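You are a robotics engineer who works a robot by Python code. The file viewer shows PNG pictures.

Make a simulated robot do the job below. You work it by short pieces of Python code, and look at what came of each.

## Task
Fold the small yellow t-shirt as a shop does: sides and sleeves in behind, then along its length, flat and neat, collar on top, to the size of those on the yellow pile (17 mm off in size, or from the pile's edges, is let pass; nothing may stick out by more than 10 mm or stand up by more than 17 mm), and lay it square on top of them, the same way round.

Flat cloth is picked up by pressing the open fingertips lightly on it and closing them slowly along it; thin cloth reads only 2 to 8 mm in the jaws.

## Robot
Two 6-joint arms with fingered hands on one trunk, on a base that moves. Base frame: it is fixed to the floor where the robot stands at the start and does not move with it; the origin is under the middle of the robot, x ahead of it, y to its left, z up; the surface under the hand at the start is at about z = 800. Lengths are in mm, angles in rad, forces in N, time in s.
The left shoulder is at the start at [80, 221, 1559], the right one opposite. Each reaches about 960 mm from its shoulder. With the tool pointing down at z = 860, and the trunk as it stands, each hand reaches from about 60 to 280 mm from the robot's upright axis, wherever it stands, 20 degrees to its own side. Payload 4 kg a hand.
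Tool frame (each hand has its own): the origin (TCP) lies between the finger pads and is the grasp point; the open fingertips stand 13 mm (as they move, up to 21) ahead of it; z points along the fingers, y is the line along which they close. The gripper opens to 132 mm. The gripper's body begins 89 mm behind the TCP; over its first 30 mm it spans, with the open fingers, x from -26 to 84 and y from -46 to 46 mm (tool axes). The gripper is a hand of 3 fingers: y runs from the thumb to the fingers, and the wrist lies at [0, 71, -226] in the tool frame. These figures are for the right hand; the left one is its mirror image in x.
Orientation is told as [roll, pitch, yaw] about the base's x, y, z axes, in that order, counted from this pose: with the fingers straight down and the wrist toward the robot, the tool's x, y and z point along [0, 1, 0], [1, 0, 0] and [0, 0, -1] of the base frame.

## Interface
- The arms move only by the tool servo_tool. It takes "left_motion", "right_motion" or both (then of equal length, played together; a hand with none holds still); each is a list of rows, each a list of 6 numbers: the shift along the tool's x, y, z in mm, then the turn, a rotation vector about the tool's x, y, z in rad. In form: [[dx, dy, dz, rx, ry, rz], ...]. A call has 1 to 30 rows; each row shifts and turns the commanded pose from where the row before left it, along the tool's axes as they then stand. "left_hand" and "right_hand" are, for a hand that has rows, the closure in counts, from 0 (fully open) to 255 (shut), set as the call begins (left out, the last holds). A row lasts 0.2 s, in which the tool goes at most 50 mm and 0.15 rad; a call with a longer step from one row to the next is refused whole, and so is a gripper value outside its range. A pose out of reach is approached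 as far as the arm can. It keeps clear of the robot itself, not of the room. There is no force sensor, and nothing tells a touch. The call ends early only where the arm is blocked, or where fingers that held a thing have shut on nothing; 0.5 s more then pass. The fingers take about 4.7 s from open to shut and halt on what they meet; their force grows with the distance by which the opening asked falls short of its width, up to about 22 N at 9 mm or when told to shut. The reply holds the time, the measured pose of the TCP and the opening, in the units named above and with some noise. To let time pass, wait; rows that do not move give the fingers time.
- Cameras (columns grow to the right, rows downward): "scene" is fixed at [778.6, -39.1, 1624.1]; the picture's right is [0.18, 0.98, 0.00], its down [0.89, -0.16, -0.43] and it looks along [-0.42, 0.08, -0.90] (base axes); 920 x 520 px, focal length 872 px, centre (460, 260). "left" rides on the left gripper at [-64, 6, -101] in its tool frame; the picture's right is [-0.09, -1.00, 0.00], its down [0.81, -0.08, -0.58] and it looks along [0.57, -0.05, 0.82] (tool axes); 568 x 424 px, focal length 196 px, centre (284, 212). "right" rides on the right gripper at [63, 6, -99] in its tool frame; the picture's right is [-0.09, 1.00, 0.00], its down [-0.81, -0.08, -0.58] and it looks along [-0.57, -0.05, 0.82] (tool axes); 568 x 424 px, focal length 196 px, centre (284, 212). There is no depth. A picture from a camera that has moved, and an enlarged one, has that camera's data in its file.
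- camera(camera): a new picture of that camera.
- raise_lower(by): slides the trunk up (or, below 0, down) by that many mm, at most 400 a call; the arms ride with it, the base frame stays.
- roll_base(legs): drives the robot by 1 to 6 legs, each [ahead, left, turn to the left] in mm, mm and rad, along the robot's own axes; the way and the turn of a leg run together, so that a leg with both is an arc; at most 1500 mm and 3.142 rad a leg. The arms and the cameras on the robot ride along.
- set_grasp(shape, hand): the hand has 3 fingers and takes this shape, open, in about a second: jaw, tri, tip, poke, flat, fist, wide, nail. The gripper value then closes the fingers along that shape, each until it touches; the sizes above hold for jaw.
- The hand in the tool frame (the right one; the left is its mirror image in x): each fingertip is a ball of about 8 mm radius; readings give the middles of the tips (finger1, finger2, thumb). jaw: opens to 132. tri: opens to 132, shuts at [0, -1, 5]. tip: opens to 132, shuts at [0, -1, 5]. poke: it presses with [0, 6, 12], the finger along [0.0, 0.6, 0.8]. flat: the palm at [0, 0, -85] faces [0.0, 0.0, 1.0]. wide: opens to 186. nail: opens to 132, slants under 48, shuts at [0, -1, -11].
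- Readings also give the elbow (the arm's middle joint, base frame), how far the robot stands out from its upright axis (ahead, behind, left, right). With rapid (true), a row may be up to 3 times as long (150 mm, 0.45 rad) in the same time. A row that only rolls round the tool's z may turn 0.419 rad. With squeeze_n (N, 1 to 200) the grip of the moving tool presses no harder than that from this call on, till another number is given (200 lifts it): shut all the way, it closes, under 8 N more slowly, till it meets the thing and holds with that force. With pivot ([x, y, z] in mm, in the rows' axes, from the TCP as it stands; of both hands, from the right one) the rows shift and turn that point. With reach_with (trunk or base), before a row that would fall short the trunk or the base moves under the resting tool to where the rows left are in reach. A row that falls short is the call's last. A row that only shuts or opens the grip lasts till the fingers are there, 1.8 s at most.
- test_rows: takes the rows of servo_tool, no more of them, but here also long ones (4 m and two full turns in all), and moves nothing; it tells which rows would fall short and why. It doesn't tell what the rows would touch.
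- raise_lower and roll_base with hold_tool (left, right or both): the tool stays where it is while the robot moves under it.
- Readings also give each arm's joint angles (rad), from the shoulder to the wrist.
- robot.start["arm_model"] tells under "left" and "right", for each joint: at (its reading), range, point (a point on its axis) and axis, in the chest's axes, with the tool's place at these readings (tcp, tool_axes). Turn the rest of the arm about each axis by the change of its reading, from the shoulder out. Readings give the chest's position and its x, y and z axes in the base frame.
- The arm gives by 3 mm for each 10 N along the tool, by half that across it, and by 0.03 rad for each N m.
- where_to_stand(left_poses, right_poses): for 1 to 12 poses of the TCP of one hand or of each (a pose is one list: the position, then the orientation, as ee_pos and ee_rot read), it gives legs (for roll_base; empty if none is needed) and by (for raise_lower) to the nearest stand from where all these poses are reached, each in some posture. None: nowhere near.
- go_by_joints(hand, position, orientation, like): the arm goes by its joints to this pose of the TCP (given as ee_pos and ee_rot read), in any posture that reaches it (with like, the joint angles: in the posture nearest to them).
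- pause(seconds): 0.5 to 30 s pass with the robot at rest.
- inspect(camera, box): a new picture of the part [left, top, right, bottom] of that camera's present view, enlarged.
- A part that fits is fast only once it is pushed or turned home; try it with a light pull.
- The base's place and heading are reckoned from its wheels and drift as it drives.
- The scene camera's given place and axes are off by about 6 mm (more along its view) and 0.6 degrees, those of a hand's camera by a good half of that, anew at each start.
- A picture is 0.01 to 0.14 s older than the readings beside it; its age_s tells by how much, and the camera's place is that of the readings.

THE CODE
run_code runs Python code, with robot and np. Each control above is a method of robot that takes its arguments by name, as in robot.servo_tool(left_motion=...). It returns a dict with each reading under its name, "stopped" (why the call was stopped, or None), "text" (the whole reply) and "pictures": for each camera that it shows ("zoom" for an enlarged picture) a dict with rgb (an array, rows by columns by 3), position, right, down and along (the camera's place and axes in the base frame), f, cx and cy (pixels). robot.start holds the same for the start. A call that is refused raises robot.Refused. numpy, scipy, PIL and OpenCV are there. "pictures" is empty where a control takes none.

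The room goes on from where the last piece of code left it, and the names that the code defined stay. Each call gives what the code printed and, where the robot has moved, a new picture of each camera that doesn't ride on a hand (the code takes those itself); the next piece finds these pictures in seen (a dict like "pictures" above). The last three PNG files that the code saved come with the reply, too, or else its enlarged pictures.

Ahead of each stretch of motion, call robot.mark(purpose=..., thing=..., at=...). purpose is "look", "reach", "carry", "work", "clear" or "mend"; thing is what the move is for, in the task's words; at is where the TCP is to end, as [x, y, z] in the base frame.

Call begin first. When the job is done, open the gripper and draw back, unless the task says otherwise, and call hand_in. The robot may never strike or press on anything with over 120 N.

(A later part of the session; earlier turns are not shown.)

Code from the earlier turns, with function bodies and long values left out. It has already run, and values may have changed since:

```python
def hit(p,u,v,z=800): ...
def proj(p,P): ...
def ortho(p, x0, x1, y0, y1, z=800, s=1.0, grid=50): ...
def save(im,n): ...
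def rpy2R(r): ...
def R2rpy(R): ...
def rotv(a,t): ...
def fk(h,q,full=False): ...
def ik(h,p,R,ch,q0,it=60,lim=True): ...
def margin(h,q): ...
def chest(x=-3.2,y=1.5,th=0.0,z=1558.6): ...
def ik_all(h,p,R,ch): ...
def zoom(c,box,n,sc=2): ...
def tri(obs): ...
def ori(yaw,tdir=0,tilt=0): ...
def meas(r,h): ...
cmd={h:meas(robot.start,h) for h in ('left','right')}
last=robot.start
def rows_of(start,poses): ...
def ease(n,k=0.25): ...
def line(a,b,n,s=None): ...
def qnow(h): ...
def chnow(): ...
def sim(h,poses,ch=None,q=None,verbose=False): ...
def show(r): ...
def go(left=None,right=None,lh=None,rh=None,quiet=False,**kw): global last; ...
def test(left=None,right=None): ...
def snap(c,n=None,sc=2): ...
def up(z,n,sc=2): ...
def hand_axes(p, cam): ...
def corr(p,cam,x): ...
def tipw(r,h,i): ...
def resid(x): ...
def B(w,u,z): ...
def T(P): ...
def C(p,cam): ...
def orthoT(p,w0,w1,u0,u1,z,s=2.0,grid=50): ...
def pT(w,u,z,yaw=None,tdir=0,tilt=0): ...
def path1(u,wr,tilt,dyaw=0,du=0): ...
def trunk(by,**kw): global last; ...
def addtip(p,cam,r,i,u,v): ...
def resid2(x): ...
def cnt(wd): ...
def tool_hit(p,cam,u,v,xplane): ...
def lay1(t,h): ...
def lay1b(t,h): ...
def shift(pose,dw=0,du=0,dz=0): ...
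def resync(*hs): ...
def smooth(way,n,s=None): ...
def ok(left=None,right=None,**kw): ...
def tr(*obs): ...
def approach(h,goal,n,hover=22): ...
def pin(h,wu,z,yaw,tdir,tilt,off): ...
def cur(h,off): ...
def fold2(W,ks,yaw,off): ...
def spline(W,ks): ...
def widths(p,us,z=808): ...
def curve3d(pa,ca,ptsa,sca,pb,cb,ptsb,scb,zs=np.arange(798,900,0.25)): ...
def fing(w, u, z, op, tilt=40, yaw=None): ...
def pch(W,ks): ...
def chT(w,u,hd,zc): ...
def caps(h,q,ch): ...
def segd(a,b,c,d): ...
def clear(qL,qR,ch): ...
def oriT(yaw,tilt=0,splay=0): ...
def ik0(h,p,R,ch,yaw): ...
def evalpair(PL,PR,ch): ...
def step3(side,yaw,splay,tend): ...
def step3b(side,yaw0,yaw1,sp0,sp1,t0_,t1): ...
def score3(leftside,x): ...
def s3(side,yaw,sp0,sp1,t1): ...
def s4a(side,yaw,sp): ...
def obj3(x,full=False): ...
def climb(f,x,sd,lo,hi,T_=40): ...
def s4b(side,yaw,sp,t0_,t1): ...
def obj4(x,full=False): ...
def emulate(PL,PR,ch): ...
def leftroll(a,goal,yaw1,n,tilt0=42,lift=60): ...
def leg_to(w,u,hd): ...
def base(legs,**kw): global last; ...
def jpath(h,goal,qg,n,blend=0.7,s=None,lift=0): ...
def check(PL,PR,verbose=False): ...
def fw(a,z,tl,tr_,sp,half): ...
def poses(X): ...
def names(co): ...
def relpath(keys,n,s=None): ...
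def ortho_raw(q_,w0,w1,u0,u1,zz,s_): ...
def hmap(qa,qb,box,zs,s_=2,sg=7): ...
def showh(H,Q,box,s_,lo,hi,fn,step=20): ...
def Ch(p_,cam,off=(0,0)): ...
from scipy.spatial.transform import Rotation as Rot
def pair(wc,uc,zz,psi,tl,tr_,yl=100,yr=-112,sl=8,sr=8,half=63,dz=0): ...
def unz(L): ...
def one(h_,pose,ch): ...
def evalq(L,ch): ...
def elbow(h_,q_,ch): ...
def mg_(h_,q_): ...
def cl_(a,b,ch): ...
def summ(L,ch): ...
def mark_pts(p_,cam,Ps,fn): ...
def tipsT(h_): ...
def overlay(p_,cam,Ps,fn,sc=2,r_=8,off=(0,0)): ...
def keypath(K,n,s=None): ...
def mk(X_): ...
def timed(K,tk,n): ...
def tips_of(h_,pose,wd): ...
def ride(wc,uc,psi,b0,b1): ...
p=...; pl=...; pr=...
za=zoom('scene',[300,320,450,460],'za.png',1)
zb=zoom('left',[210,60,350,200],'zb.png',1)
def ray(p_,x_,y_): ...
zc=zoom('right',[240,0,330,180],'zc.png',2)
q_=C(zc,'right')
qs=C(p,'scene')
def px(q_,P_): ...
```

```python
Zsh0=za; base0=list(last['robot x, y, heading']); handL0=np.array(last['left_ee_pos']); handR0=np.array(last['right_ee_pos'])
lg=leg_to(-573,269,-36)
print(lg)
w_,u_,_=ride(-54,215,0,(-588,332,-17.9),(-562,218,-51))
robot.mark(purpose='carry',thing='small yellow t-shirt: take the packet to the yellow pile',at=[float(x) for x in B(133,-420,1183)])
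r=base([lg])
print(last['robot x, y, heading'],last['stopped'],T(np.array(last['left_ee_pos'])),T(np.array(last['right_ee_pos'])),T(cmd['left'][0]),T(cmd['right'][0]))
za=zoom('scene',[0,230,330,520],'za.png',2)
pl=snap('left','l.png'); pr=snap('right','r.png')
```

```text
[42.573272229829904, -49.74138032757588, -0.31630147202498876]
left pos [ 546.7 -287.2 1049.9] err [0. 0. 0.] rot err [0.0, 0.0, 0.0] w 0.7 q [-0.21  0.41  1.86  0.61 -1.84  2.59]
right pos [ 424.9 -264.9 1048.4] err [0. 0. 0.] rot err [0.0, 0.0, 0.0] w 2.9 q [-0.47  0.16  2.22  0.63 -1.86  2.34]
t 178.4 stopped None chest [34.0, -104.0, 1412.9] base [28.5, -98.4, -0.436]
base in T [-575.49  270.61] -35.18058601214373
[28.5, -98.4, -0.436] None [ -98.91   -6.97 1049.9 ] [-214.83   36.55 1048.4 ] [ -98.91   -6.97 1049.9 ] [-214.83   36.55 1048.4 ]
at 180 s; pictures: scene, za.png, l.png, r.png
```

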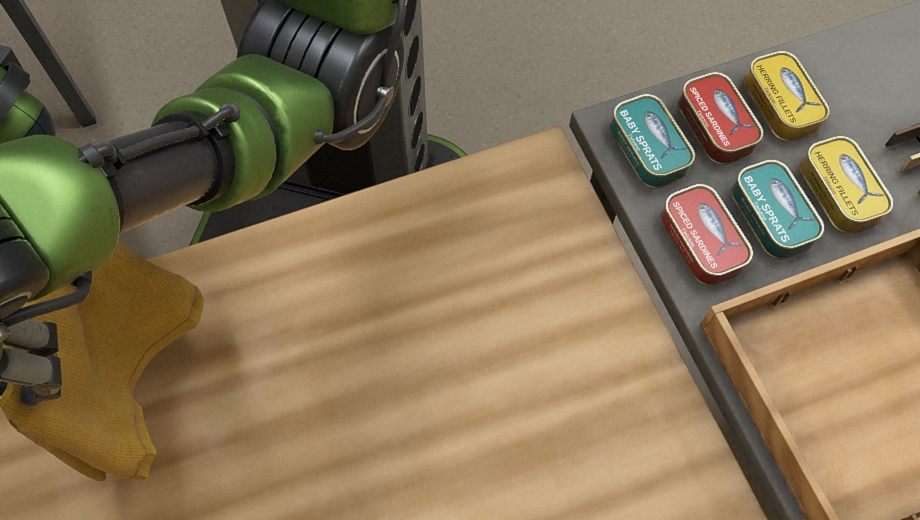

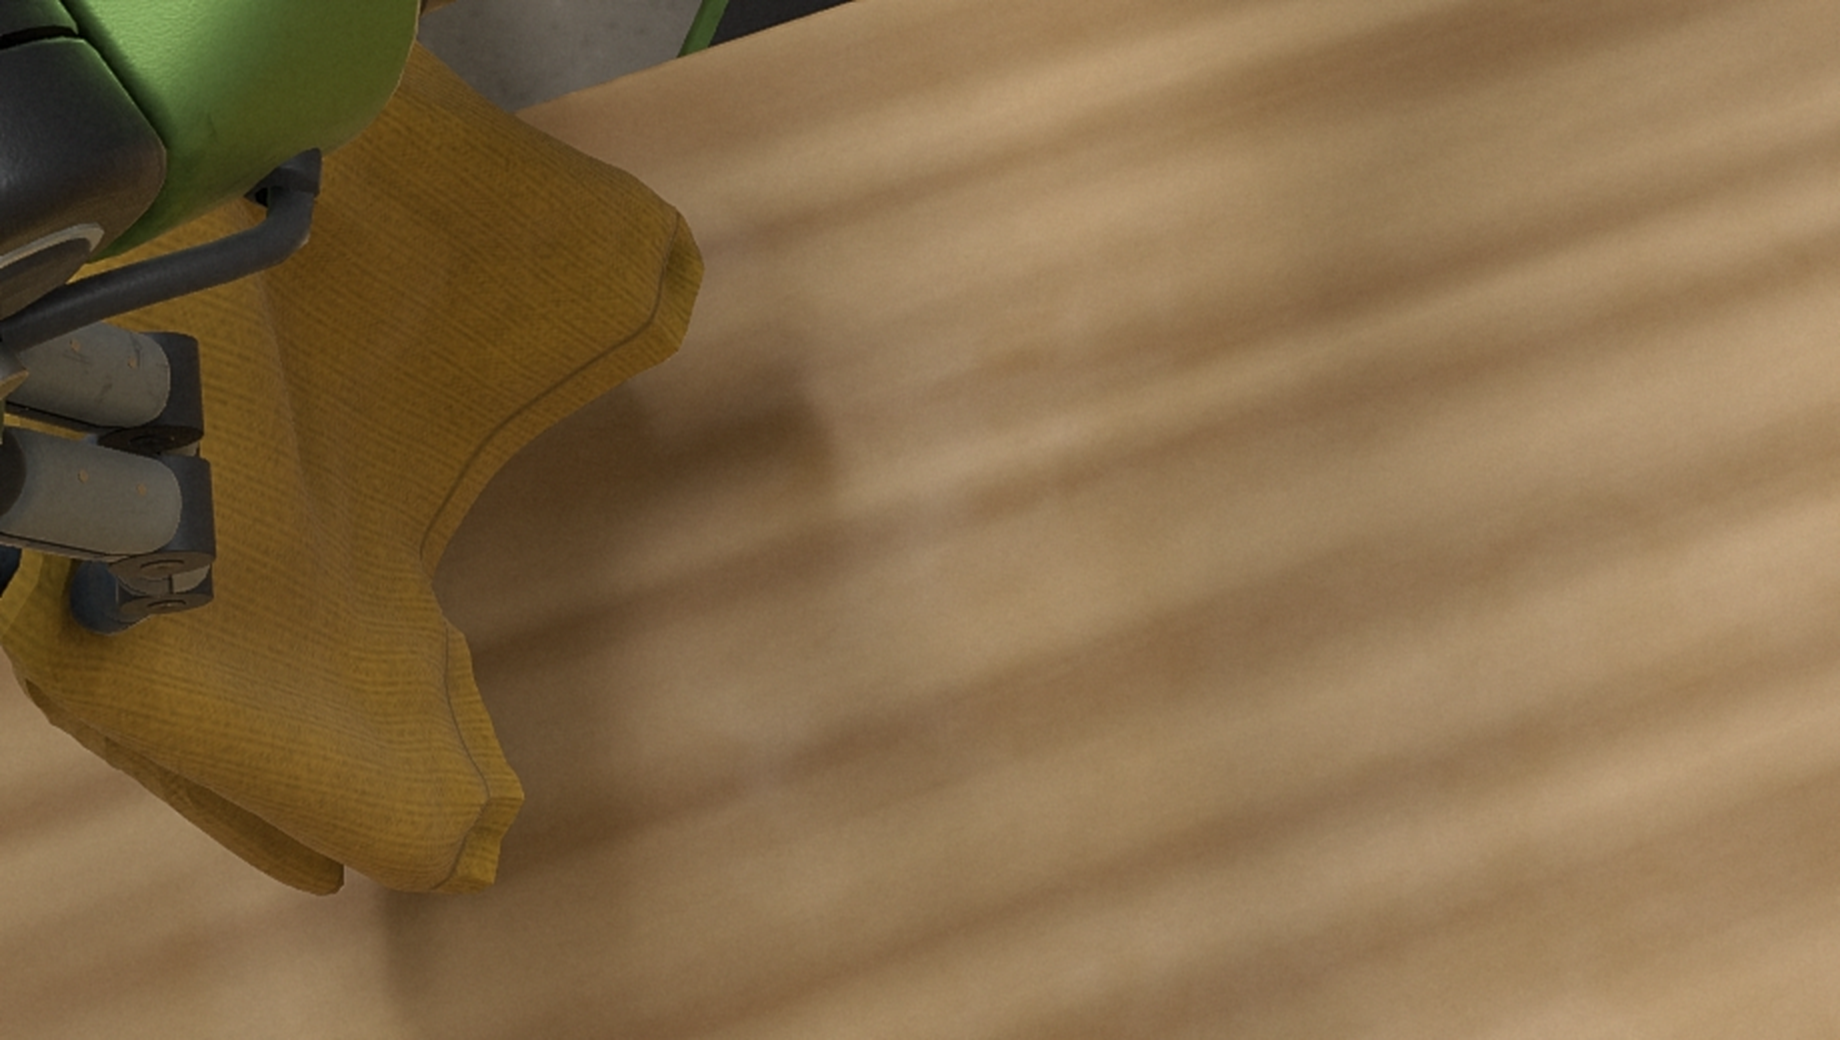

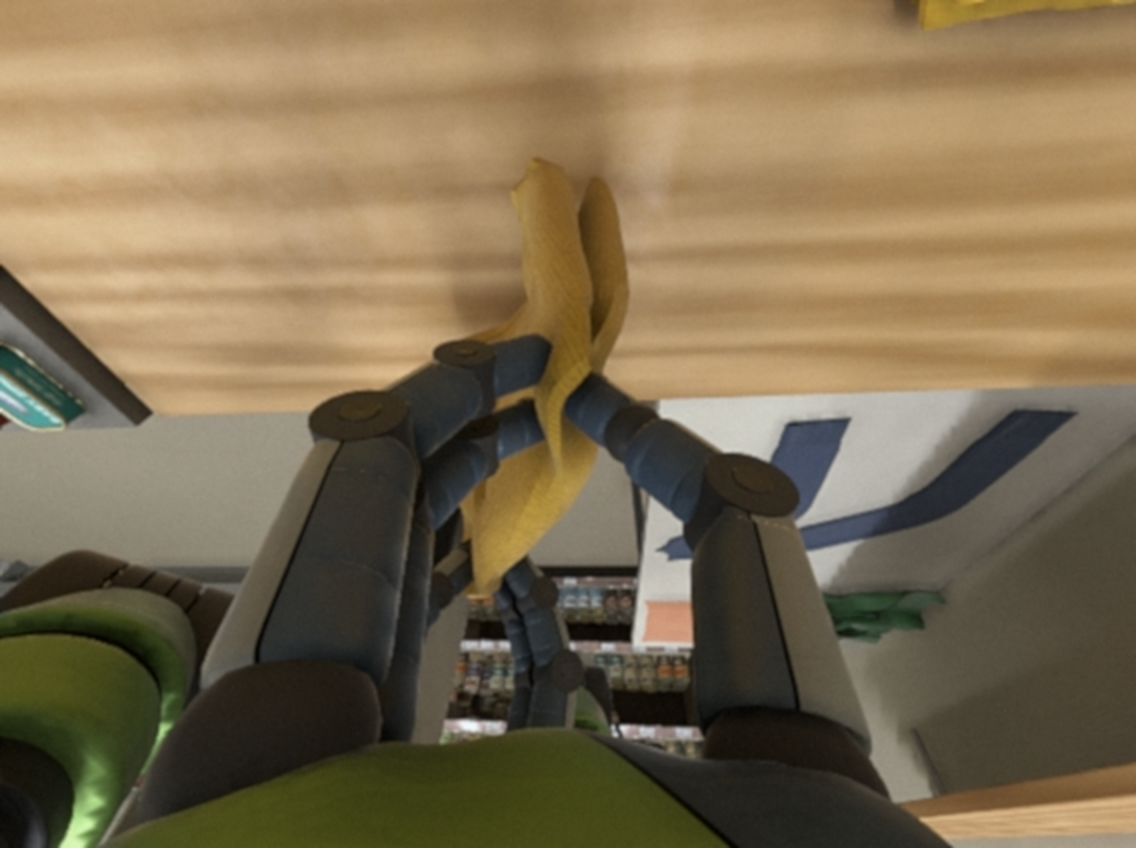

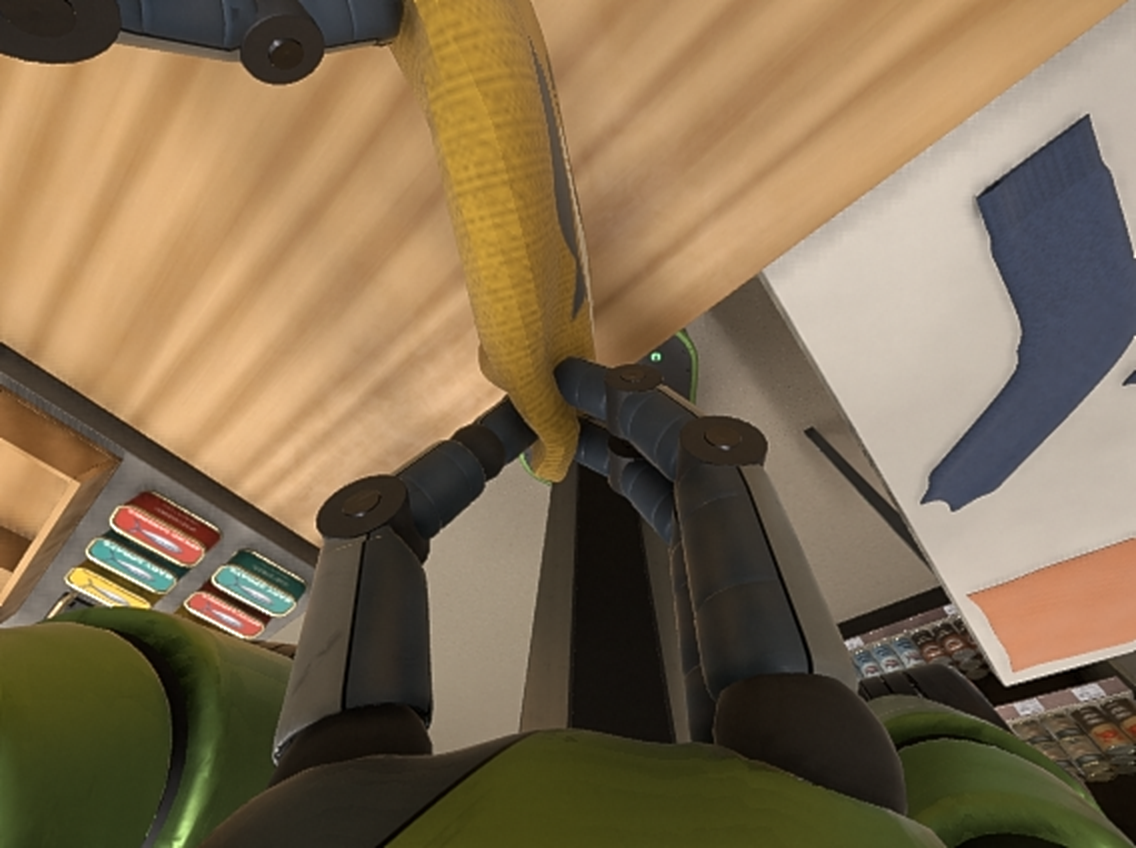

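```python
tl_=tipsT('left'); print(np.round(tl_,1))
seen_=T(hit(C(za,'scene'),104/2,600/2,tl_[0][2])); off=tl_[0]-seen_; print('told-seen',np.round(off,1))
# bring the present scene camera into the frame of the packet at the first stand
b1=last['robot x, y, heading']; dth=base0[2]-b1[2]
Rz=Rot.from_euler('z',dth).as_matrix()
hL1=np.array(last['left_ee_pos'])
def moved(q_):
    q_=dict(q_); offb=B(off[0],off[1],0)-B(0,0,0); off0=B(0,1.5,0)-B(0,0,0)
    q_['position']=Rz@(np.array(q_['position'])+offb-hL1)+handL0-off0
    for k_ in('right','down','along'): q_[k_]=Rz@np.array(q_[k_])
    return q_
qm=moved(C(za,'scene')); q0=C(Zsh0,'scene')
for nm,a_,b_ in (('shoulder low',(452,446),(335,893)),('shoulder side',(470,425),(343,870)),('hem corner',(622,373),(523,797)),('hem corner2',(606,392),(494,884)),('hem stitch',(560,406),(436,889))):
    P_,e_=tri([(q0,*a_),(qm,b_[0]/2,b_[1]/2)]); print(nm,np.round(T(P_),1),np.round(e_,1))
for nm,a_,b_ in (('shoulder low',(338,85),(335,893)),('hem corner',(213,112),(523,797)),('hem corner2',(238,58),(494,884))):
    P_,e_=tri([(C(zb,'left'),*a_),(qm,b_[0]/2,b_[1]/2)]); print('L',nm,np.round(T(P_),1),np.round(e_,1))
```

```text
[[ -86.     2.2 1042.8]
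 [-109.9    5.1 1046.2]
 [-100.2  -14.8 1046. ]]
told-seen [5.9 8.6 0. ]
shoulder low [-26.6 204.6 864.1] [0.4 0.4]
shoulder side [-28.4 210.  874.1] [1.7 1.7]
hem corner [-38.2 248.2 863. ] [9.3 9.3]
hem corner2 [-25.7 243.  865.5] [0.7 0.7]
hem stitch [-24.4 231.4 871.7] [0.3 0.3]
L shoulder low [-24.2 210.3 878.7] [0.5 0.5]
L hem corner [-43.  254.8 886.1] [1.1 1.1]
L hem corner2 [-23.8 248.7 882.4] [1.2 1.2]
at 180 s; pictures: none, as the robot has not moved
```

```python
lg=leg_to(-557,221,-51.5)
print(lg)
r=base([lg])
print(last['robot x, y, heading'],last['stopped'],T(cmd['left'][0]),T(cmd['right'][0]))
pl=snap('left','l.png'); pr=snap('right','r.png')
```

```text
[47.65637453406381, -23.473290107850552, -0.28482750608410995]
left pos [ 504.3 -464.9 1050.3] err [0. 0. 0.] rot err [0.0, 0.0, 0.0] w 0.4 q [-0.21  0.41  1.86  0.61 -1.84  2.59]
right pos [ 393.2 -410.3 1048.8] err [0. 0. 0.] rot err [0.0, 0.0, 0.0] w 2.7 q [-0.47  0.16  2.22  0.63 -1.86  2.34]
t 182.1 stopped None chest [61.0, -148.8, 1412.9] base [59.2, -144.0, -0.711]
base in T [-553.35  220.3 ] -50.93692537824137
[59.2, -144.0, -0.711] None [-172.11 -174.35 1050.3 ] [-271.78 -100.94 1048.8 ]
at 183 s; pictures: scene, l.png, r.png
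```

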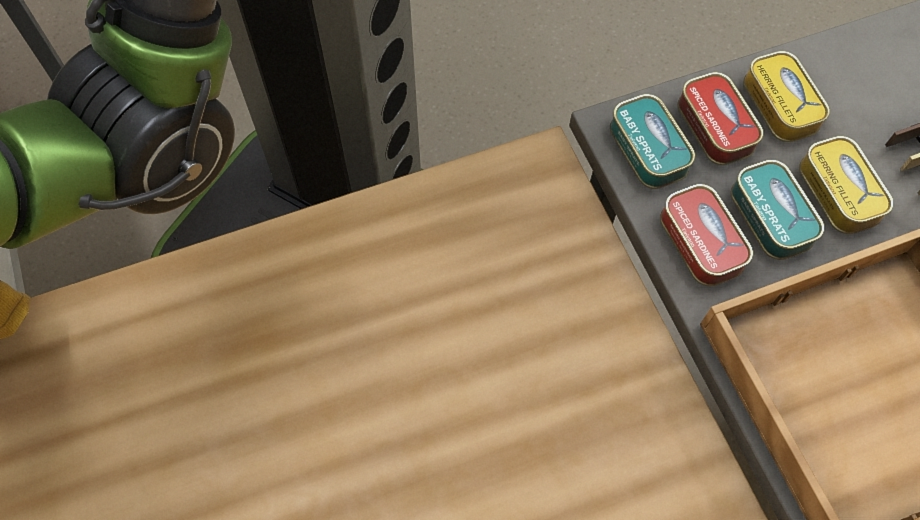

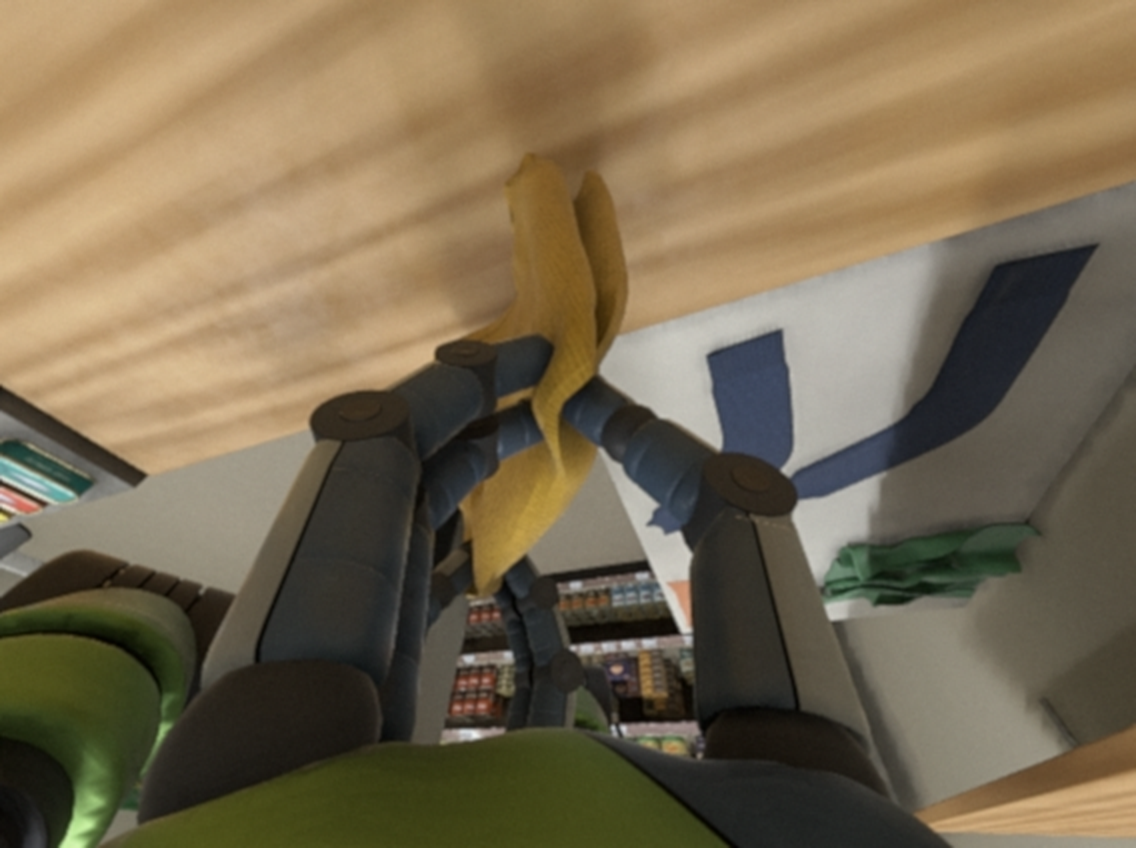

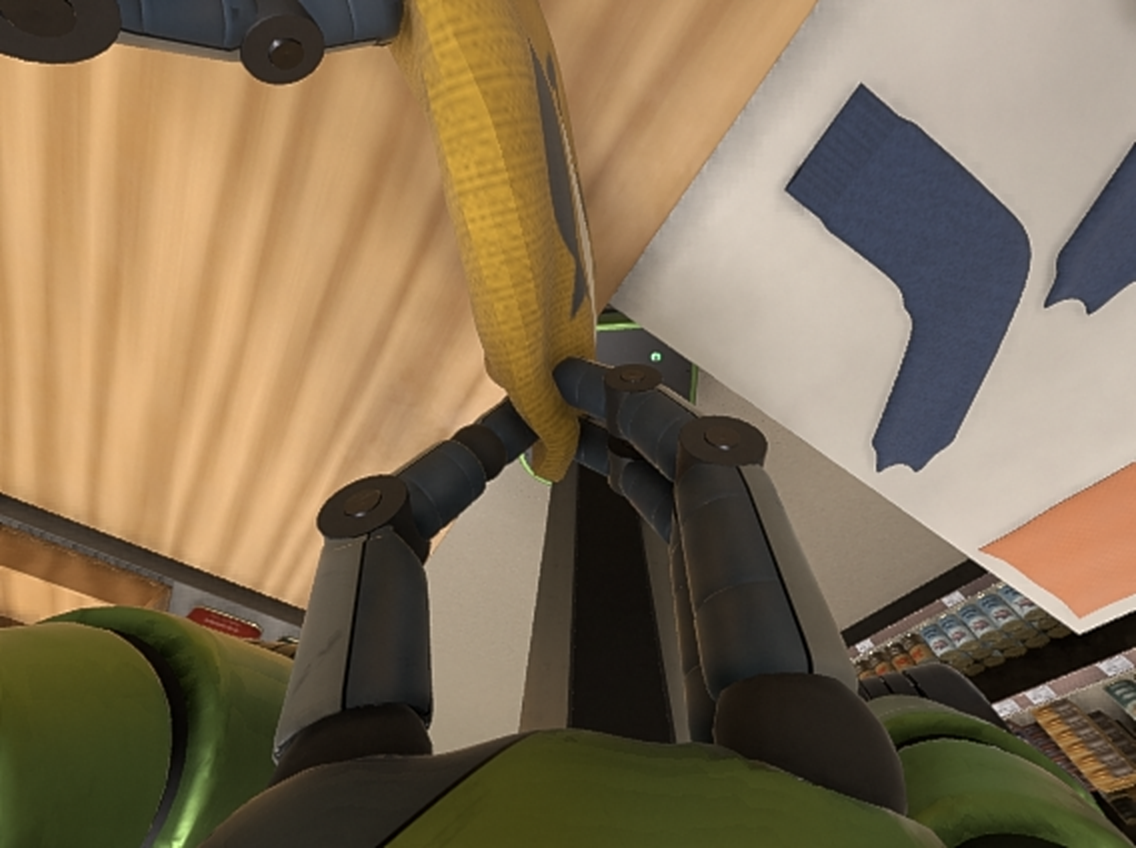

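```python
print([np.round(T(hit(C(pr,'right'),x_/2,y_/2,800)),1) for x_,y_ in ((815,0),(720,140),(625,280))])
print([np.round(T(hit(C(pl,'left'),x_/2,y_/2,800)),1) for x_,y_ in ((1130,183),(620,330),(300,432),(147,472))])
aL=T(cmd['left'][0]); aR=T(cmd['right'][0])
cw,cu,cz=(aL+aR)/2; half=np.linalg.norm((aL-aR)[:2])/2; ps=np.degrees(np.arctan2(aL[1]-aR[1],aL[0]-aR[0]))
print(cw,cu,cz,half,ps)
# orientation of the hands relative to the pair
Rz=Rot.from_euler('z',ps,degrees=True).as_matrix()
from scipy.optimize import least_squares
for h_,g_ in (('left',[103,0,-8]),('right',[-103,0,6])):
    s_=least_squares(lambda x:Rot.from_matrix((Rz@oriT(*x)).T@cmd[h_][1]).as_rotvec(),g_); print(h_,np.round(s_.x,1))
```

```text
[array([-296.1, -328.5,  800. ]), array([-299.1, -242.3,  800. ]), array([-303.1, -125.6,  800. ])]
[array([-291.5, -557.7,  800. ]), array([-293.1, -177.4,  800. ]), array([-308.2,  238.9,  800. ]), array([-304.8,  518.4,  800. ])]
-221.94323157160525 -137.644910282484 1049.55 61.89581972960695 -36.371395994265505
left [102.    0.3  -7.8]
right [-104.2   -0.3    5.9]
at 183 s; pictures: none, as the robot has not moved
```

```python
def carry(t):
    return pair(cw+(79-cw)*t,cu+(-412-cu)*t,cz+(1190-cz)*t**1.7,ps+(0.8-ps)*t**2.0,0.3+49.7*t**1.8,-0.3+45.3*t**1.8,102,-104.2-5.8*t,7.8+0.2*t,5.9+2.1*t,half,0.75+1.25*t)
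s_=ease(28,0.33)
L=[carry(t) for t in s_]
PL,PR=unz(L)
print(np.round([np.r_[T(a[0]),T(b[0])] for a,b in L][::3]))
check(PL,PR,True); print(summ(L,chnow()))
print(ok(PL,PR))
st=np.array([np.degrees(Rot.from_matrix(PL[i][1].T@PL[i+1][1]).magnitude()) for i in range(len(PL)-1)]); print(np.round(st,1))
```

```text
[[-169. -177. 1050. -269. -104. 1049.]
 [-152. -192. 1052. -252. -119. 1050.]
 [-122. -219. 1057. -223. -147. 1055.]
 [ -79. -254. 1069. -183. -187. 1067.]
 [ -32. -291. 1087. -141. -231. 1084.]
 [  15. -326. 1110.  -98. -278. 1107.]
 [  63. -360. 1137.  -56. -326. 1134.]
 [ 102. -386. 1163.  -20. -369. 1159.]
 [ 128. -403. 1182.    4. -398. 1178.]
 [ 141. -411. 1192.   17. -413. 1188.]]
clear [20, 21, 21, 21, 21, 21, 22, 22, 22, 23, 23, 24, 24, 25, 25, 26, 26, 27, 27, 28, 28, 28, 29, 29, 29, 29, 30, 30] margin 0.13 step 0.09 bad []
{'eL': 0.67, 'eR': 0.5, 'mg': 0.13, 'cl': 20, 'ez': 1048}
True
[0.1 0.1 0.2 0.4 0.6 0.8 1.1 1.5 1.9 2.2 2.5 2.7 3.  3.3 3.6 3.8 4.1 4.3 4.3 4.  3.8 3.4 3.  2.6 2.1 1.6 1.1]
at 184 s; pictures: scene
```

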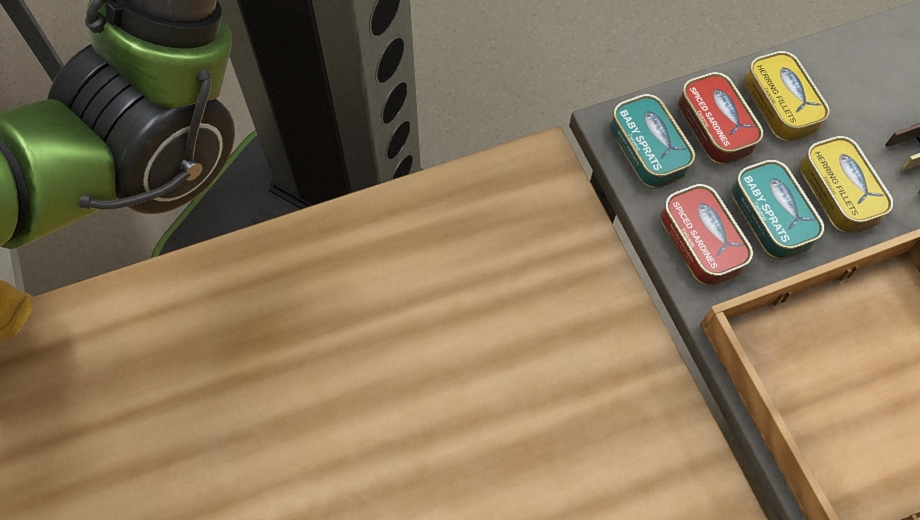

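```python
def carry(t):
    return pair(cw+(79-cw)*t,cu+(-412-cu)*t,cz+(1190-cz)*t**1.7,ps+(1.5-ps)*t**2.0,0.3+49.7*t**1.8,-0.3+45.3*t**1.8,102,-104.2-5.8*t,7.8+0.2*t,5.9+2.1*t,half,0.75-1.25*t)
L=[carry(t) for t in s_]
PL,PR=unz(L)
check(PL,PR,True)
if ok(PL,PR):
    robot.mark(purpose='carry',thing='small yellow t-shirt: take the packet to the yellow pile',at=[float(x) for x in PL[-1][0]])
    r=go(PL,PR)
    print(last['left_fingertips'],last['right_fingertips'])
    pl=snap('left','l.png'); pr=snap('right','r.png')
```

```text
clear [20, 20, 21, 21, 21, 21, 21, 21, 22, 22, 22, 23, 23, 24, 24, 24, 25, 25, 26, 26, 27, 27, 28, 28, 29, 29, 29, 29] margin 0.13 step 0.09 bad []
left pos [ 853.9 -641.5 1190.7] err [-0.23  0.28  1.2 ] rot err [-0.005, 0.0, -0.002] w 0.4 q [ 0.1   1.01  0.78  1.32 -0.76  2.15]
right pos [ 732.3 -667.  1191.9] err [-0.61 -0.12  1.4 ] rot err [0.002, -0.0, -0.001] w 2.9 q [-0.42  1.25  0.62  0.08 -1.53  1.25]
t 190.9 stopped None chest [63.9, -150.3, 1412.9] base [59.2, -143.9, -0.711]
[[-12.0, 9.6, 5.1], [12.1, 10.2, 5.6], [-0.7, -7.1, 3.3]] [[12.9, 4.9, 6.0], [-12.5, 3.7, 5.5], [-0.4, -14.0, 2.9]]
at 191 s; pictures: scene, l.png, r.png
```

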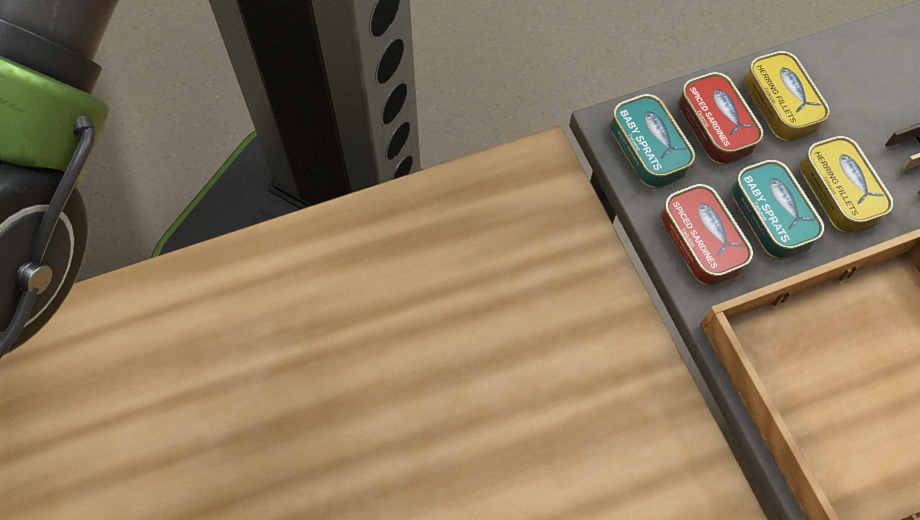

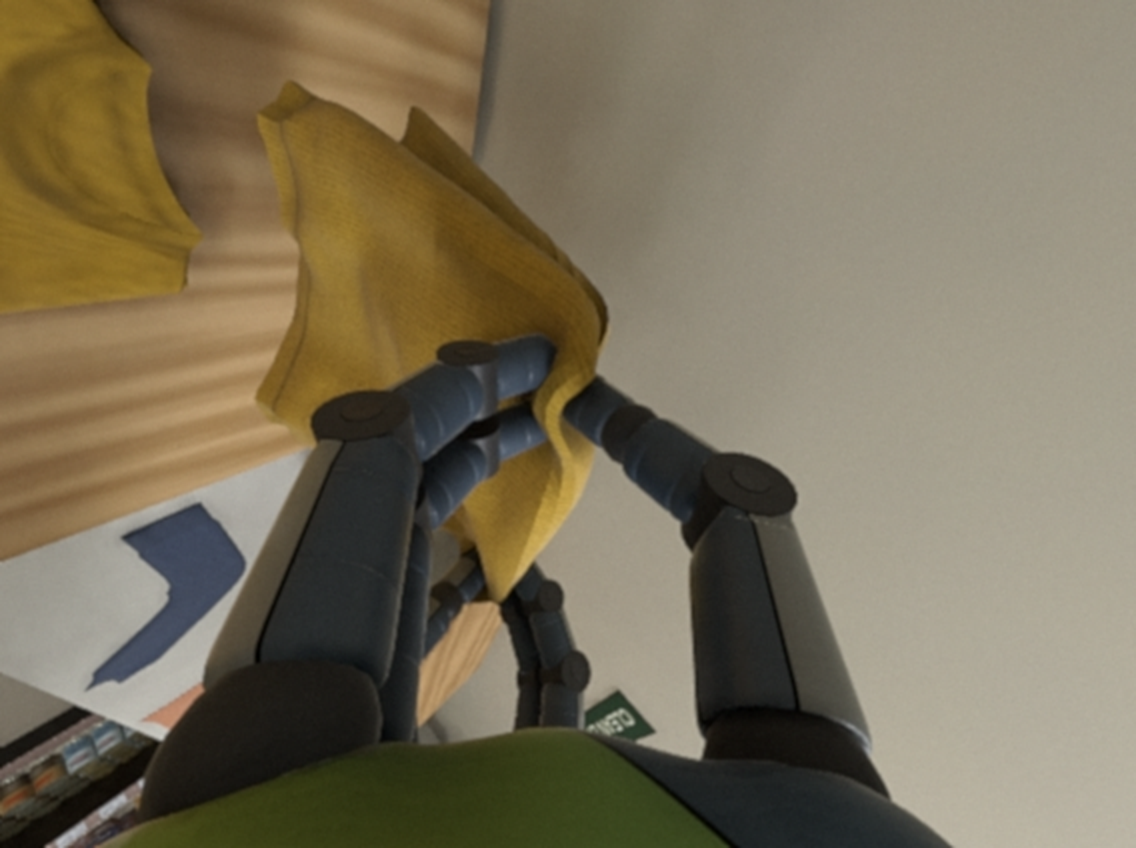

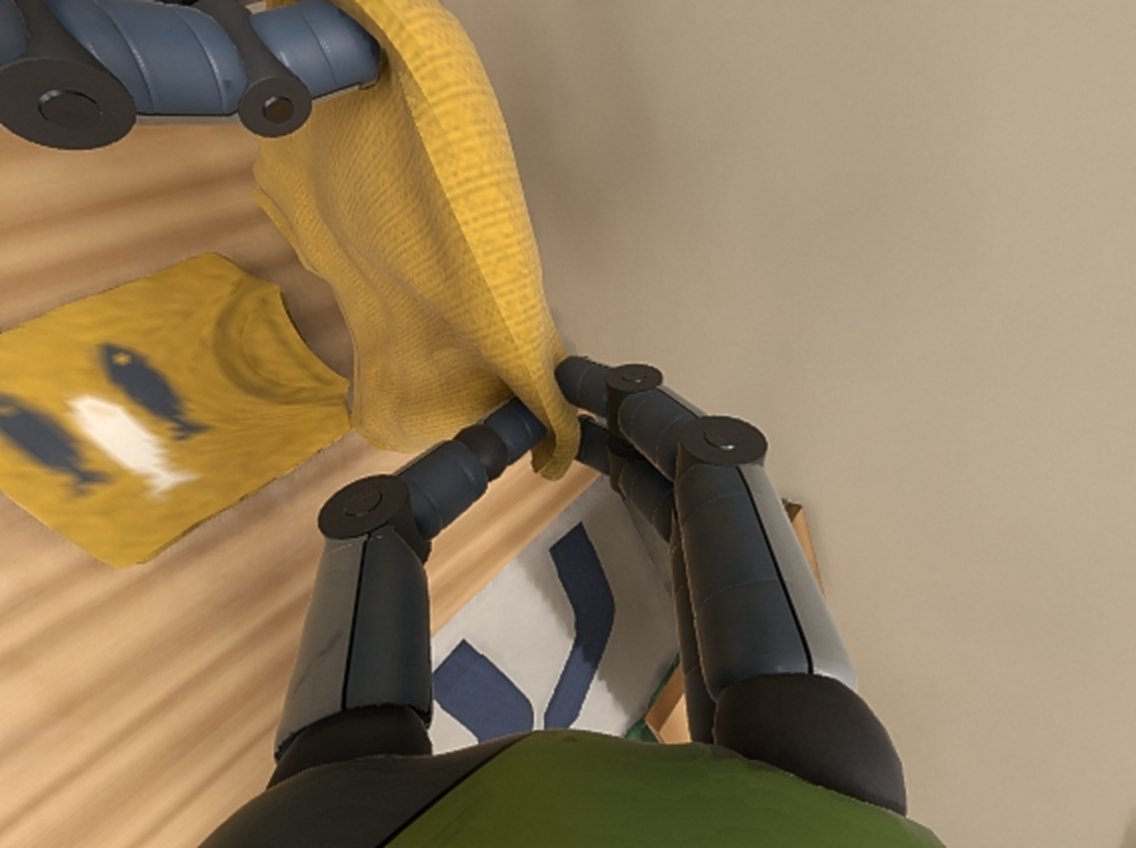

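```python
zc=zoom('right',[0,60,280,300],'zc.png',2)
zb=zoom('left',[0,0,320,240],'zb.png',2)
save(orthoT(C(zc,'right'),-40,200,-440,-160,853,3.5,25),'o1.png')
print('tips',tr((pl,'left',151,68),(pr,'right',279,286)),tr((pl,'left',203,236),(pr,'right',350,381)))
print('hem far',tr((pl,'left',257,114),(pr,'right',253,173)),'hem near',tr((pl,'left',256,400),(pr,'right',353,425)),'hem mid',tr((pl,'left',298,250),(pr,'right',320,275)))
print([np.round(T(hit(C(pl,'left'),x_/2,y_/2,853)),1) for x_,y_ in ((151,68),(203,236),(184,292),(0,314))])
print([np.round(T(hit(C(pr,'right'),x_/2,y_/2,853)),1) for x_,y_ in ((279,286),(350,381),(212,252),(0,330),(120,568),(0,490))])
```

```text
tips (array([ 133.6, -404.2,  841. ]), array([1.3, 1.3])) (array([  33.6, -405.9,  844.8]), array([1.6, 1.6]))
hem far (array([ 160.1, -404.3, 1010.4]), array([4.8, 4.8])) hem near (array([  22.9, -372. , 1025.3]), array([1.3, 1.3])) hem mid (array([ 104.4, -406.8, 1015.9]), array([0.8, 0.8]))
[array([ 135.8, -400.5,  853. ]), array([  37.1, -402.7,  853. ]), array([  -6.4, -381.2,  853. ]), array([ -10.4, -290.7,  853. ])]
[array([ 132.1, -404.2,  853. ]), array([  34.5, -406.5,  853. ]), array([ 171.4, -377.8,  853. ]), array([ 165.8, -247.1,  853. ]), array([  -7.3, -191.9,  853. ]), array([  78. , -184.4,  853. ])]
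at 191 s; pictures: zc.png, zb.png, o1.png
```

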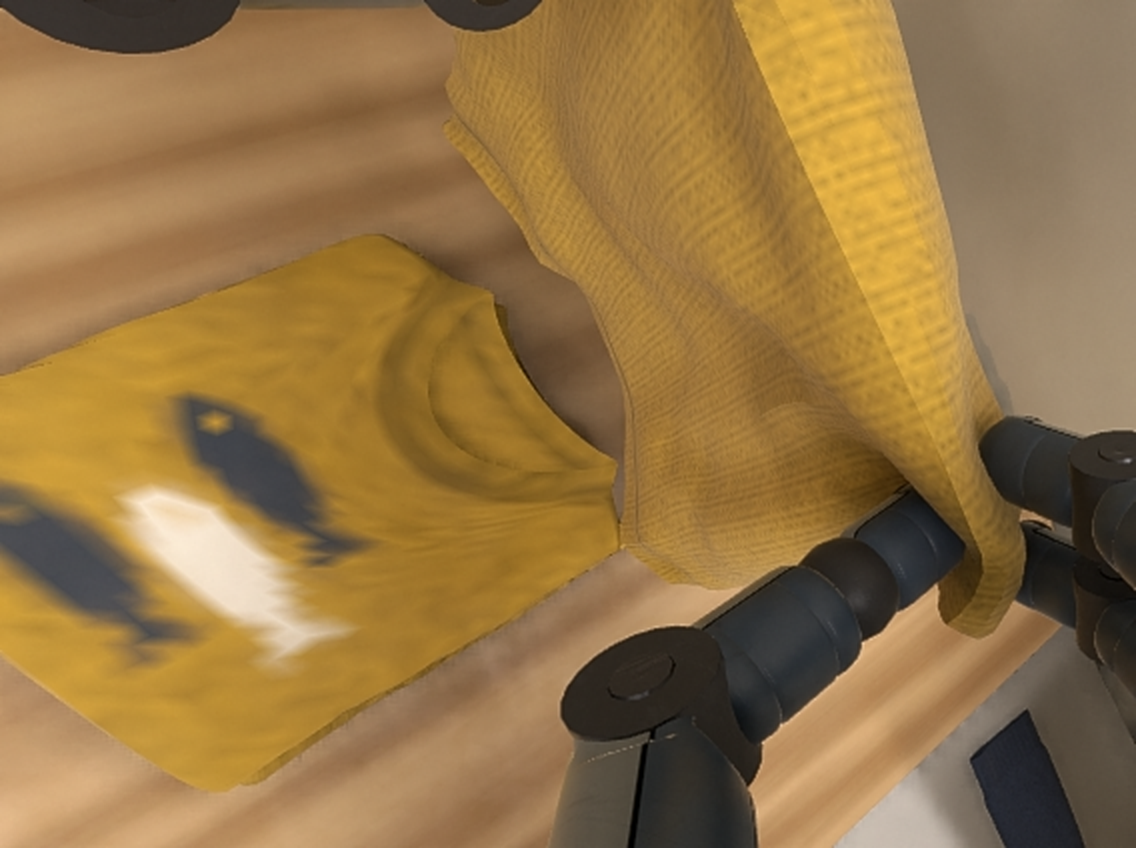

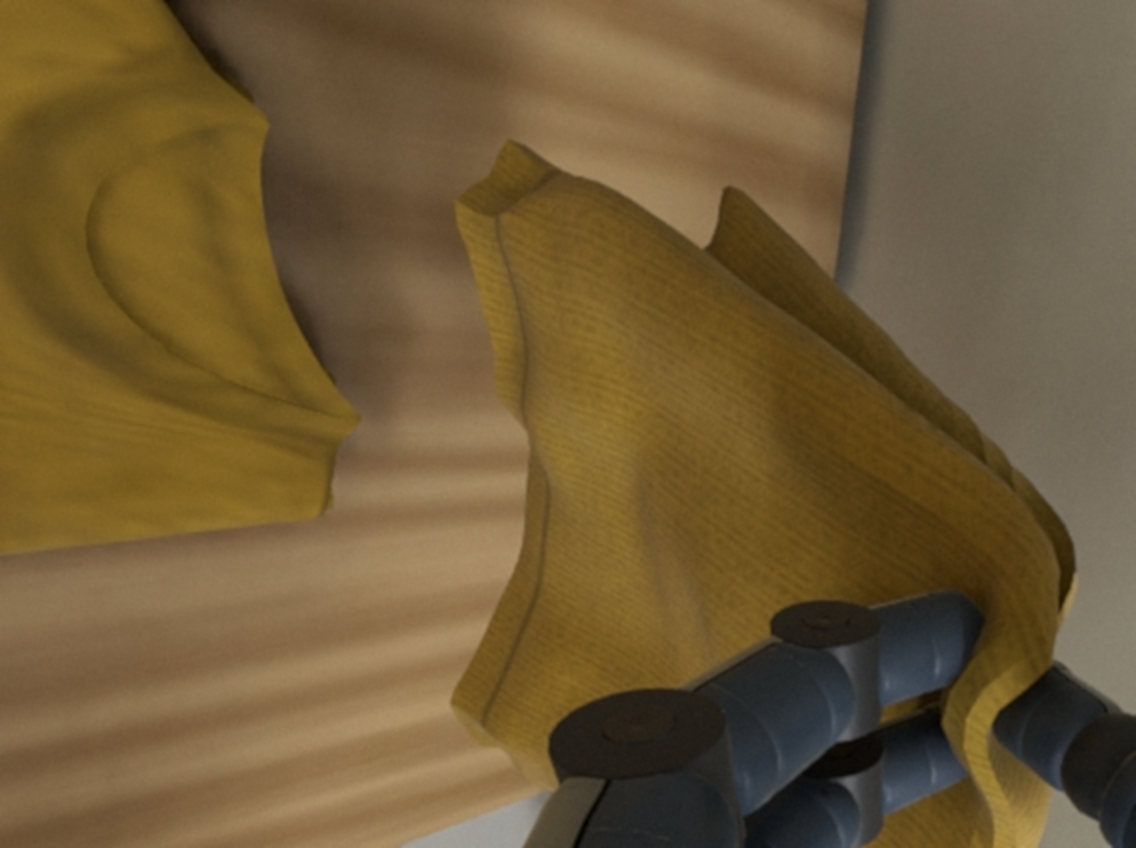

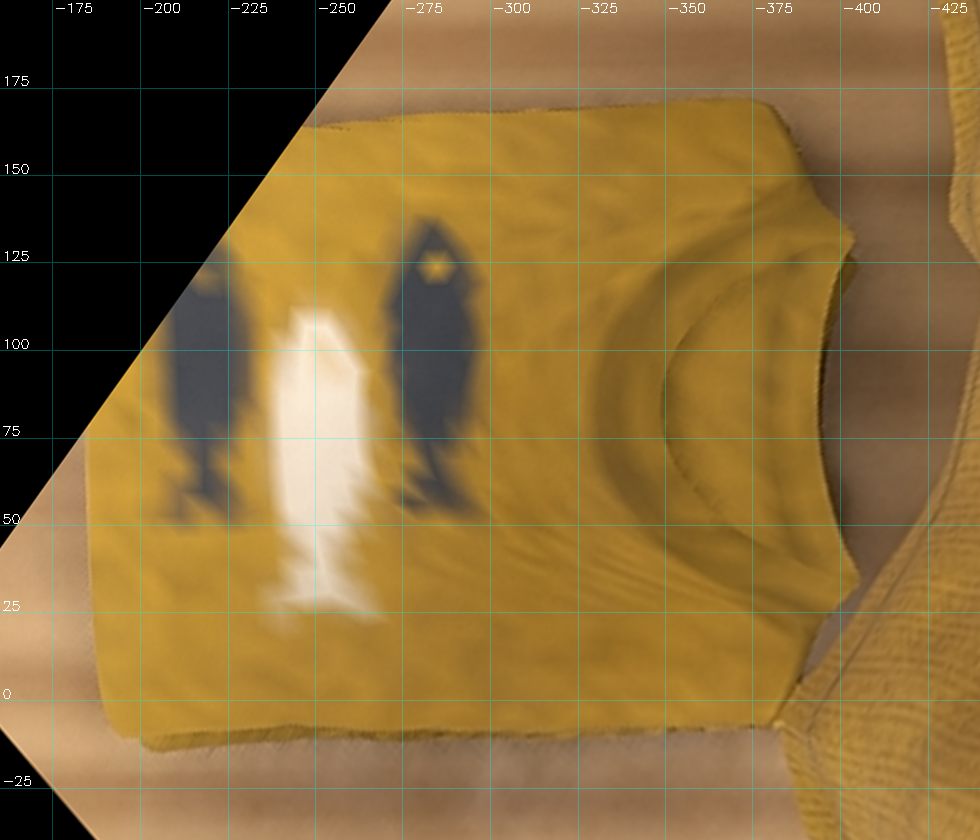

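```python
chn=chnow()
def chz(dz_): return (chn[0]+np.array([0,0,dz_]),chn[1])
for dz_ in (-150,-175):
  for uc,psi in ((-425,6),(-435,6),(-435,10),(-442,6),(-450,5)):
    for tl,tr_,yr,sr in ((50,45,-110,8),(56,54,-110,8),(56,54,-114,10),(62,60,-114,10)):
        L=[pair(82,-412,1190+dz_,1.5,50,45,102,-110,8,8,half),pair(83,uc,1008,psi,tl,tr_,102,yr,8,sr,half)]
        s1=summ(L,chz(dz_))
        if s1: print(dz_,uc,psi,tl,tr_,yr,sr,s1)
```

```text
-150 -425 6 50 45 -110 8 {'eL': 0.7, 'eR': 0.38, 'mg': 0.35, 'cl': 29, 'ez': 1092}
-150 -425 6 56 54 -110 8 {'eL': 0.71, 'eR': 0.52, 'mg': 0.49, 'cl': 27, 'ez': 1079}
-150 -425 6 56 54 -114 10 {'eL': 0.71, 'eR': 0.52, 'mg': 0.49, 'cl': 29, 'ez': 1079}
-150 -425 6 62 60 -114 10 {'eL': 0.68, 'eR': 0.52, 'mg': 0.49, 'cl': 29, 'ez': 1071}
-150 -435 6 56 54 -110 8 {'eL': 0.62, 'eR': 0.52, 'mg': 0.49, 'cl': 27, 'ez': 1094}
-150 -435 6 56 54 -114 10 {'eL': 0.62, 'eR': 0.52, 'mg': 0.49, 'cl': 29, 'ez': 1094}
-150 -435 6 62 60 -114 10 {'eL': 0.59, 'eR': 0.52, 'mg': 0.49, 'cl': 29, 'ez': 1087}
-150 -435 10 56 54 -110 8 {'eL': 0.71, 'eR': 0.52, 'mg': 0.49, 'cl': 27, 'ez': 1068}
-150 -435 10 56 54 -114 10 {'eL': 0.71, 'eR': 0.52, 'mg': 0.49, 'cl': 29, 'ez': 1068}
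-150 -435 10 62 60 -114 10 {'eL': 0.71, 'eR': 0.52, 'mg': 0.49, 'cl': 29, 'ez': 1060}
-150 -442 6 56 54 -110 8 {'eL': 0.54, 'eR': 0.52, 'mg': 0.49, 'cl': 27, 'ez': 1106}
-150 -442 6 56 54 -114 10 {'eL': 0.54, 'eR': 0.52, 'mg': 0.49, 'cl': 29, 'ez': 1106}
-150 -442 6 62 60 -114 10 {'eL': 0.51, 'eR': 0.52, 'mg': 0.47, 'cl': 29, 'ez': 1101}
-150 -450 5 56 54 -110 8 {'eL': 0.31, 'eR': 0.46, 'mg': 0.28, 'cl': 27, 'ez': 1106}
-150 -450 5 56 54 -114 10 {'eL': 0.31, 'eR': 0.52, 'mg': 0.28, 'cl': 29, 'ez': 1106}
-175 -425 6 50 45 -110 8 {'eL': 0.71, 'eR': 0.42, 'mg': 0.39, 'cl': 29, 'ez': 1069}
-175 -425 6 56 54 -110 8 {'eL': 0.71, 'eR': 0.52, 'mg': 0.49, 'cl': 27, 'ez': 1055}
-175 -425 6 56 54 -114 10 {'eL': 0.71, 'eR': 0.52, 'mg': 0.49, 'cl': 29, 'ez': 1055}
-175 -425 6 62 60 -114 10 {'eL': 0.71, 'eR': 0.52, 'mg': 0.49, 'cl': 29, 'ez': 1046}
-175 -435 6 56 54 -110 8 {'eL': 0.69, 'eR': 0.52, 'mg': 0.49, 'cl': 27, 'ez': 1068}
-175 -435 6 56 54 -114 10 {'eL': 0.69, 'eR': 0.52, 'mg': 0.49, 'cl': 29, 'ez': 1068}
-175 -435 6 62 60 -114 10 {'eL': 0.68, 'eR': 0.52, 'mg': 0.49, 'cl': 29, 'ez': 1059}
-175 -435 10 50 45 -110 8 {'eL': 0.71, 'eR': 0.24, 'mg': 0.21, 'cl': 29, 'ez': 1060}
-175 -435 10 56 54 -110 8 {'eL': 0.71, 'eR': 0.52, 'mg': 0.49, 'cl': 27, 'ez': 1045}
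-175 -435 10 56 54 -114 10 {'eL': 0.71, 'eR': 0.52, 'mg': 0.49, 'cl': 29, 'ez': 1045}
-175 -435 10 62 60 -114 10 {'eL': 0.71, 'eR': 0.52, 'mg': 0.49, 'cl': 29, 'ez': 1035}
-175 -442 6 56 54 -110 8 {'eL': 0.63, 'eR': 0.52, 'mg': 0.49, 'cl': 27, 'ez': 1079}
-175 -442 6 56 54 -114 10 {'eL': 0.63, 'eR': 0.52, 'mg': 0.49, 'cl': 29, 'ez': 1079}
-175 -442 6 62 60 -114 10 {'eL': 0.62, 'eR': 0.52, 'mg': 0.49, 'cl': 29, 'ez': 1069}
-175 -450 5 56 54 -110 8 {'eL': 0.49, 'eR': 0.5, 'mg': 0.45, 'cl': 27, 'ez': 1081}
-175 -450 5 56 54 -114 10 {'eL': 0.49, 'eR': 0.52, 'mg': 0.45, 'cl': 29, 'ez': 1081}
-175 -450 5 62 60 -114 10 {'eL': 0.46, 'eR': 0.52, 'mg': 0.43, 'cl': 29, 'ez': 1081}
at 191 s; pictures: none, as the robot has not moved
```

```python
aL=T(cmd['left'][0]); aR=T(cmd['right'][0]); print(aL,aR)
c0=(aL+aR)/2
def laypath(z0):
    K=[[c0[0],c0[1],z0,1.5,50,45],[82,-432,z0-4,4.5,54,51],[84,-443,1012,6,56,54],[84,-438,1004,6,56,54],[82.5,-385,1002,5.5,56,54],[81,-325,978,5,55,54],[79,-262,925,5,54,53],[78,-220,889,5,54,53]]
    X_=timed(K,np.array([0,3,6,8,12,16,21,27.]),27)
    return X_,[pair(x[0],x[1],x[2],x[3],x[4],x[5],102,-110,8,8,half,-0.5-0.5*min(1,i/6)) for i,x in enumerate(X_)]
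X_,L=laypath(c0[2]-160)
print(np.round(X_,1))
print(summ(L,chz(-160)))
L2=[pair(77,-196,881,5,54,53,102,-110,8,8,half),pair(77,-150,890,5,54,53,102,-110,8,8,half),pair(77,-120,950,5,45,45,102,-110,8,8,half)]
print(summ(L[-1:]+L2,chz(-160)))
```

```text
[ 140.87 -410.38 1189.5 ] [  17.13 -413.62 1190.5 ]
[[  79.6 -416.1 1029.4    2.1   50.8   46.3]
 [  80.9 -424.7 1028.     3.4   52.6   48.9]
 [  82.  -432.  1026.     4.5   54.    51. ]
 [  82.9 -437.  1022.4    5.2   54.9   52.4]
 [  83.7 -441.2 1017.1    5.8   55.7   53.5]
 [  84.  -443.  1012.     6.    56.    54. ]
 [  84.  -441.5 1007.2    6.    56.    54. ]
 [  84.  -438.  1004.     6.    56.    54. ]
 [  83.8 -430.2 1003.3    5.9   56.    54. ]
 [  83.4 -416.6 1003.     5.8   56.    54. ]
 [  82.9 -400.5 1002.6    5.6   56.    54. ]
 [  82.5 -385.  1002.     5.5   56.    54. ]
 [  82.1 -370.3  999.2    5.4   55.9   54. ]
 [  81.8 -354.8  993.3    5.2   55.6   54. ]
 [  81.4 -339.5  985.8    5.1   55.3   54. ]
 [  81.  -325.   978.     5.    55.    54. ]
 [  80.6 -311.1  968.9    5.    54.8   53.9]
 [  80.1 -297.3  957.6    5.    54.5   53.6]
 [  79.7 -284.1  945.6    5.    54.2   53.4]
 [  79.3 -272.2  934.2    5.    54.1   53.1]
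 [  79.  -262.   925.     5.    54.    53. ]
 [  78.8 -252.6  917.     5.    54.    53. ]
 [  78.5 -243.   908.8    5.    54.    53. ]
 [  78.3 -234.2  901.2    5.    54.    53. ]
 [  78.2 -226.9  894.9    5.    54.    53. ]
 [  78.  -221.9  890.6    5.    54.    53. ]
 [  78.  -220.   889.     5.    54.    53. ]]
{'eL': 0.57, 'eR': 0.55, 'mg': 0.45, 'cl': 26, 'ez': 933}
{'eL': 1.3, 'eR': 1.07, 'mg': 0.3, 'cl': 26, 'ez': 915}
at 191 s; pictures: none, as the robot has not moved
```

```python
robot.mark(purpose='carry',thing='small yellow t-shirt: lay the packet on the yellow pile',at=[float(x) for x in L[-1][0][0]])
r=trunk(-160)
aL=T(cmd['left'][0]); aR=T(cmd['right'][0]); c0=(aL+aR)/2; print(aL,aR)
X_,L=laypath(c0[2]); PL,PR=unz(L)
check(PL,PR,True)
if last['stopped'] is None and abs(c0[2]-1030)<8 and ok(PL,PR):
    r=go(PL,PR)
    print(last['left_fingertips'],last['right_fingertips'])
pl=snap('left','l.png'); pr=snap('right','r.png')
```

```text
left pos [ 853.2 -641.5 1031.5] err [-0.93  0.28  2.  ] rot err [-0.005, 0.0, -0.002] w 0.4 q [ 0.1   1.02  0.78  1.32 -0.76  2.15]
right pos [ 731.7 -666.3 1032.7] err [-1.21  0.58  2.2 ] rot err [0.001, 0.002, -0.002] w 2.9 q [-0.42  1.26  0.61  0.08 -1.53  1.25]
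t 193.9 stopped None chest [63.1, -149.7, 1252.8] base [59.2, -143.9, -0.711]
[ 140.87 -410.38 1029.5 ] [  17.13 -413.62 1030.5 ]
clear [29, 28, 28, 27, 27, 27, 27, 27, 27, 27, 27, 27, 27, 27, 27, 26, 26, 26, 26, 26, 26, 26, 26, 26, 26, 26, 26] margin 0.45 step 0.1 bad []
left pos [ 816.8 -448.4  888.8] err [-1.47  0.91  0.8 ] rot err [0.001, -0.001, 0.002] w 0.8 q [ 0.35  0.46  1.32  1.48 -0.92  2.04]
right pos [ 698.4 -481.   890.6] err [-0.41  0.77  0.6 ] rot err [-0.004, -0.003, -0.001] w 2.9 q [-0.72  0.79  1.07 -0.13 -1.48  1.44]
t 200.7 stopped None chest [62.6, -148.3, 1252.7] base [59.2, -143.9, -0.711]
[[-12.4, 11.8, 4.6], [12.7, 10.7, 5.8], [0.1, -7.6, 4.1]] [[12.9, 4.9, 6.0], [-12.5, 3.7, 5.5], [-0.4, -14.0, 2.9]]
at 201 s; pictures: scene, l.png, r.png
```

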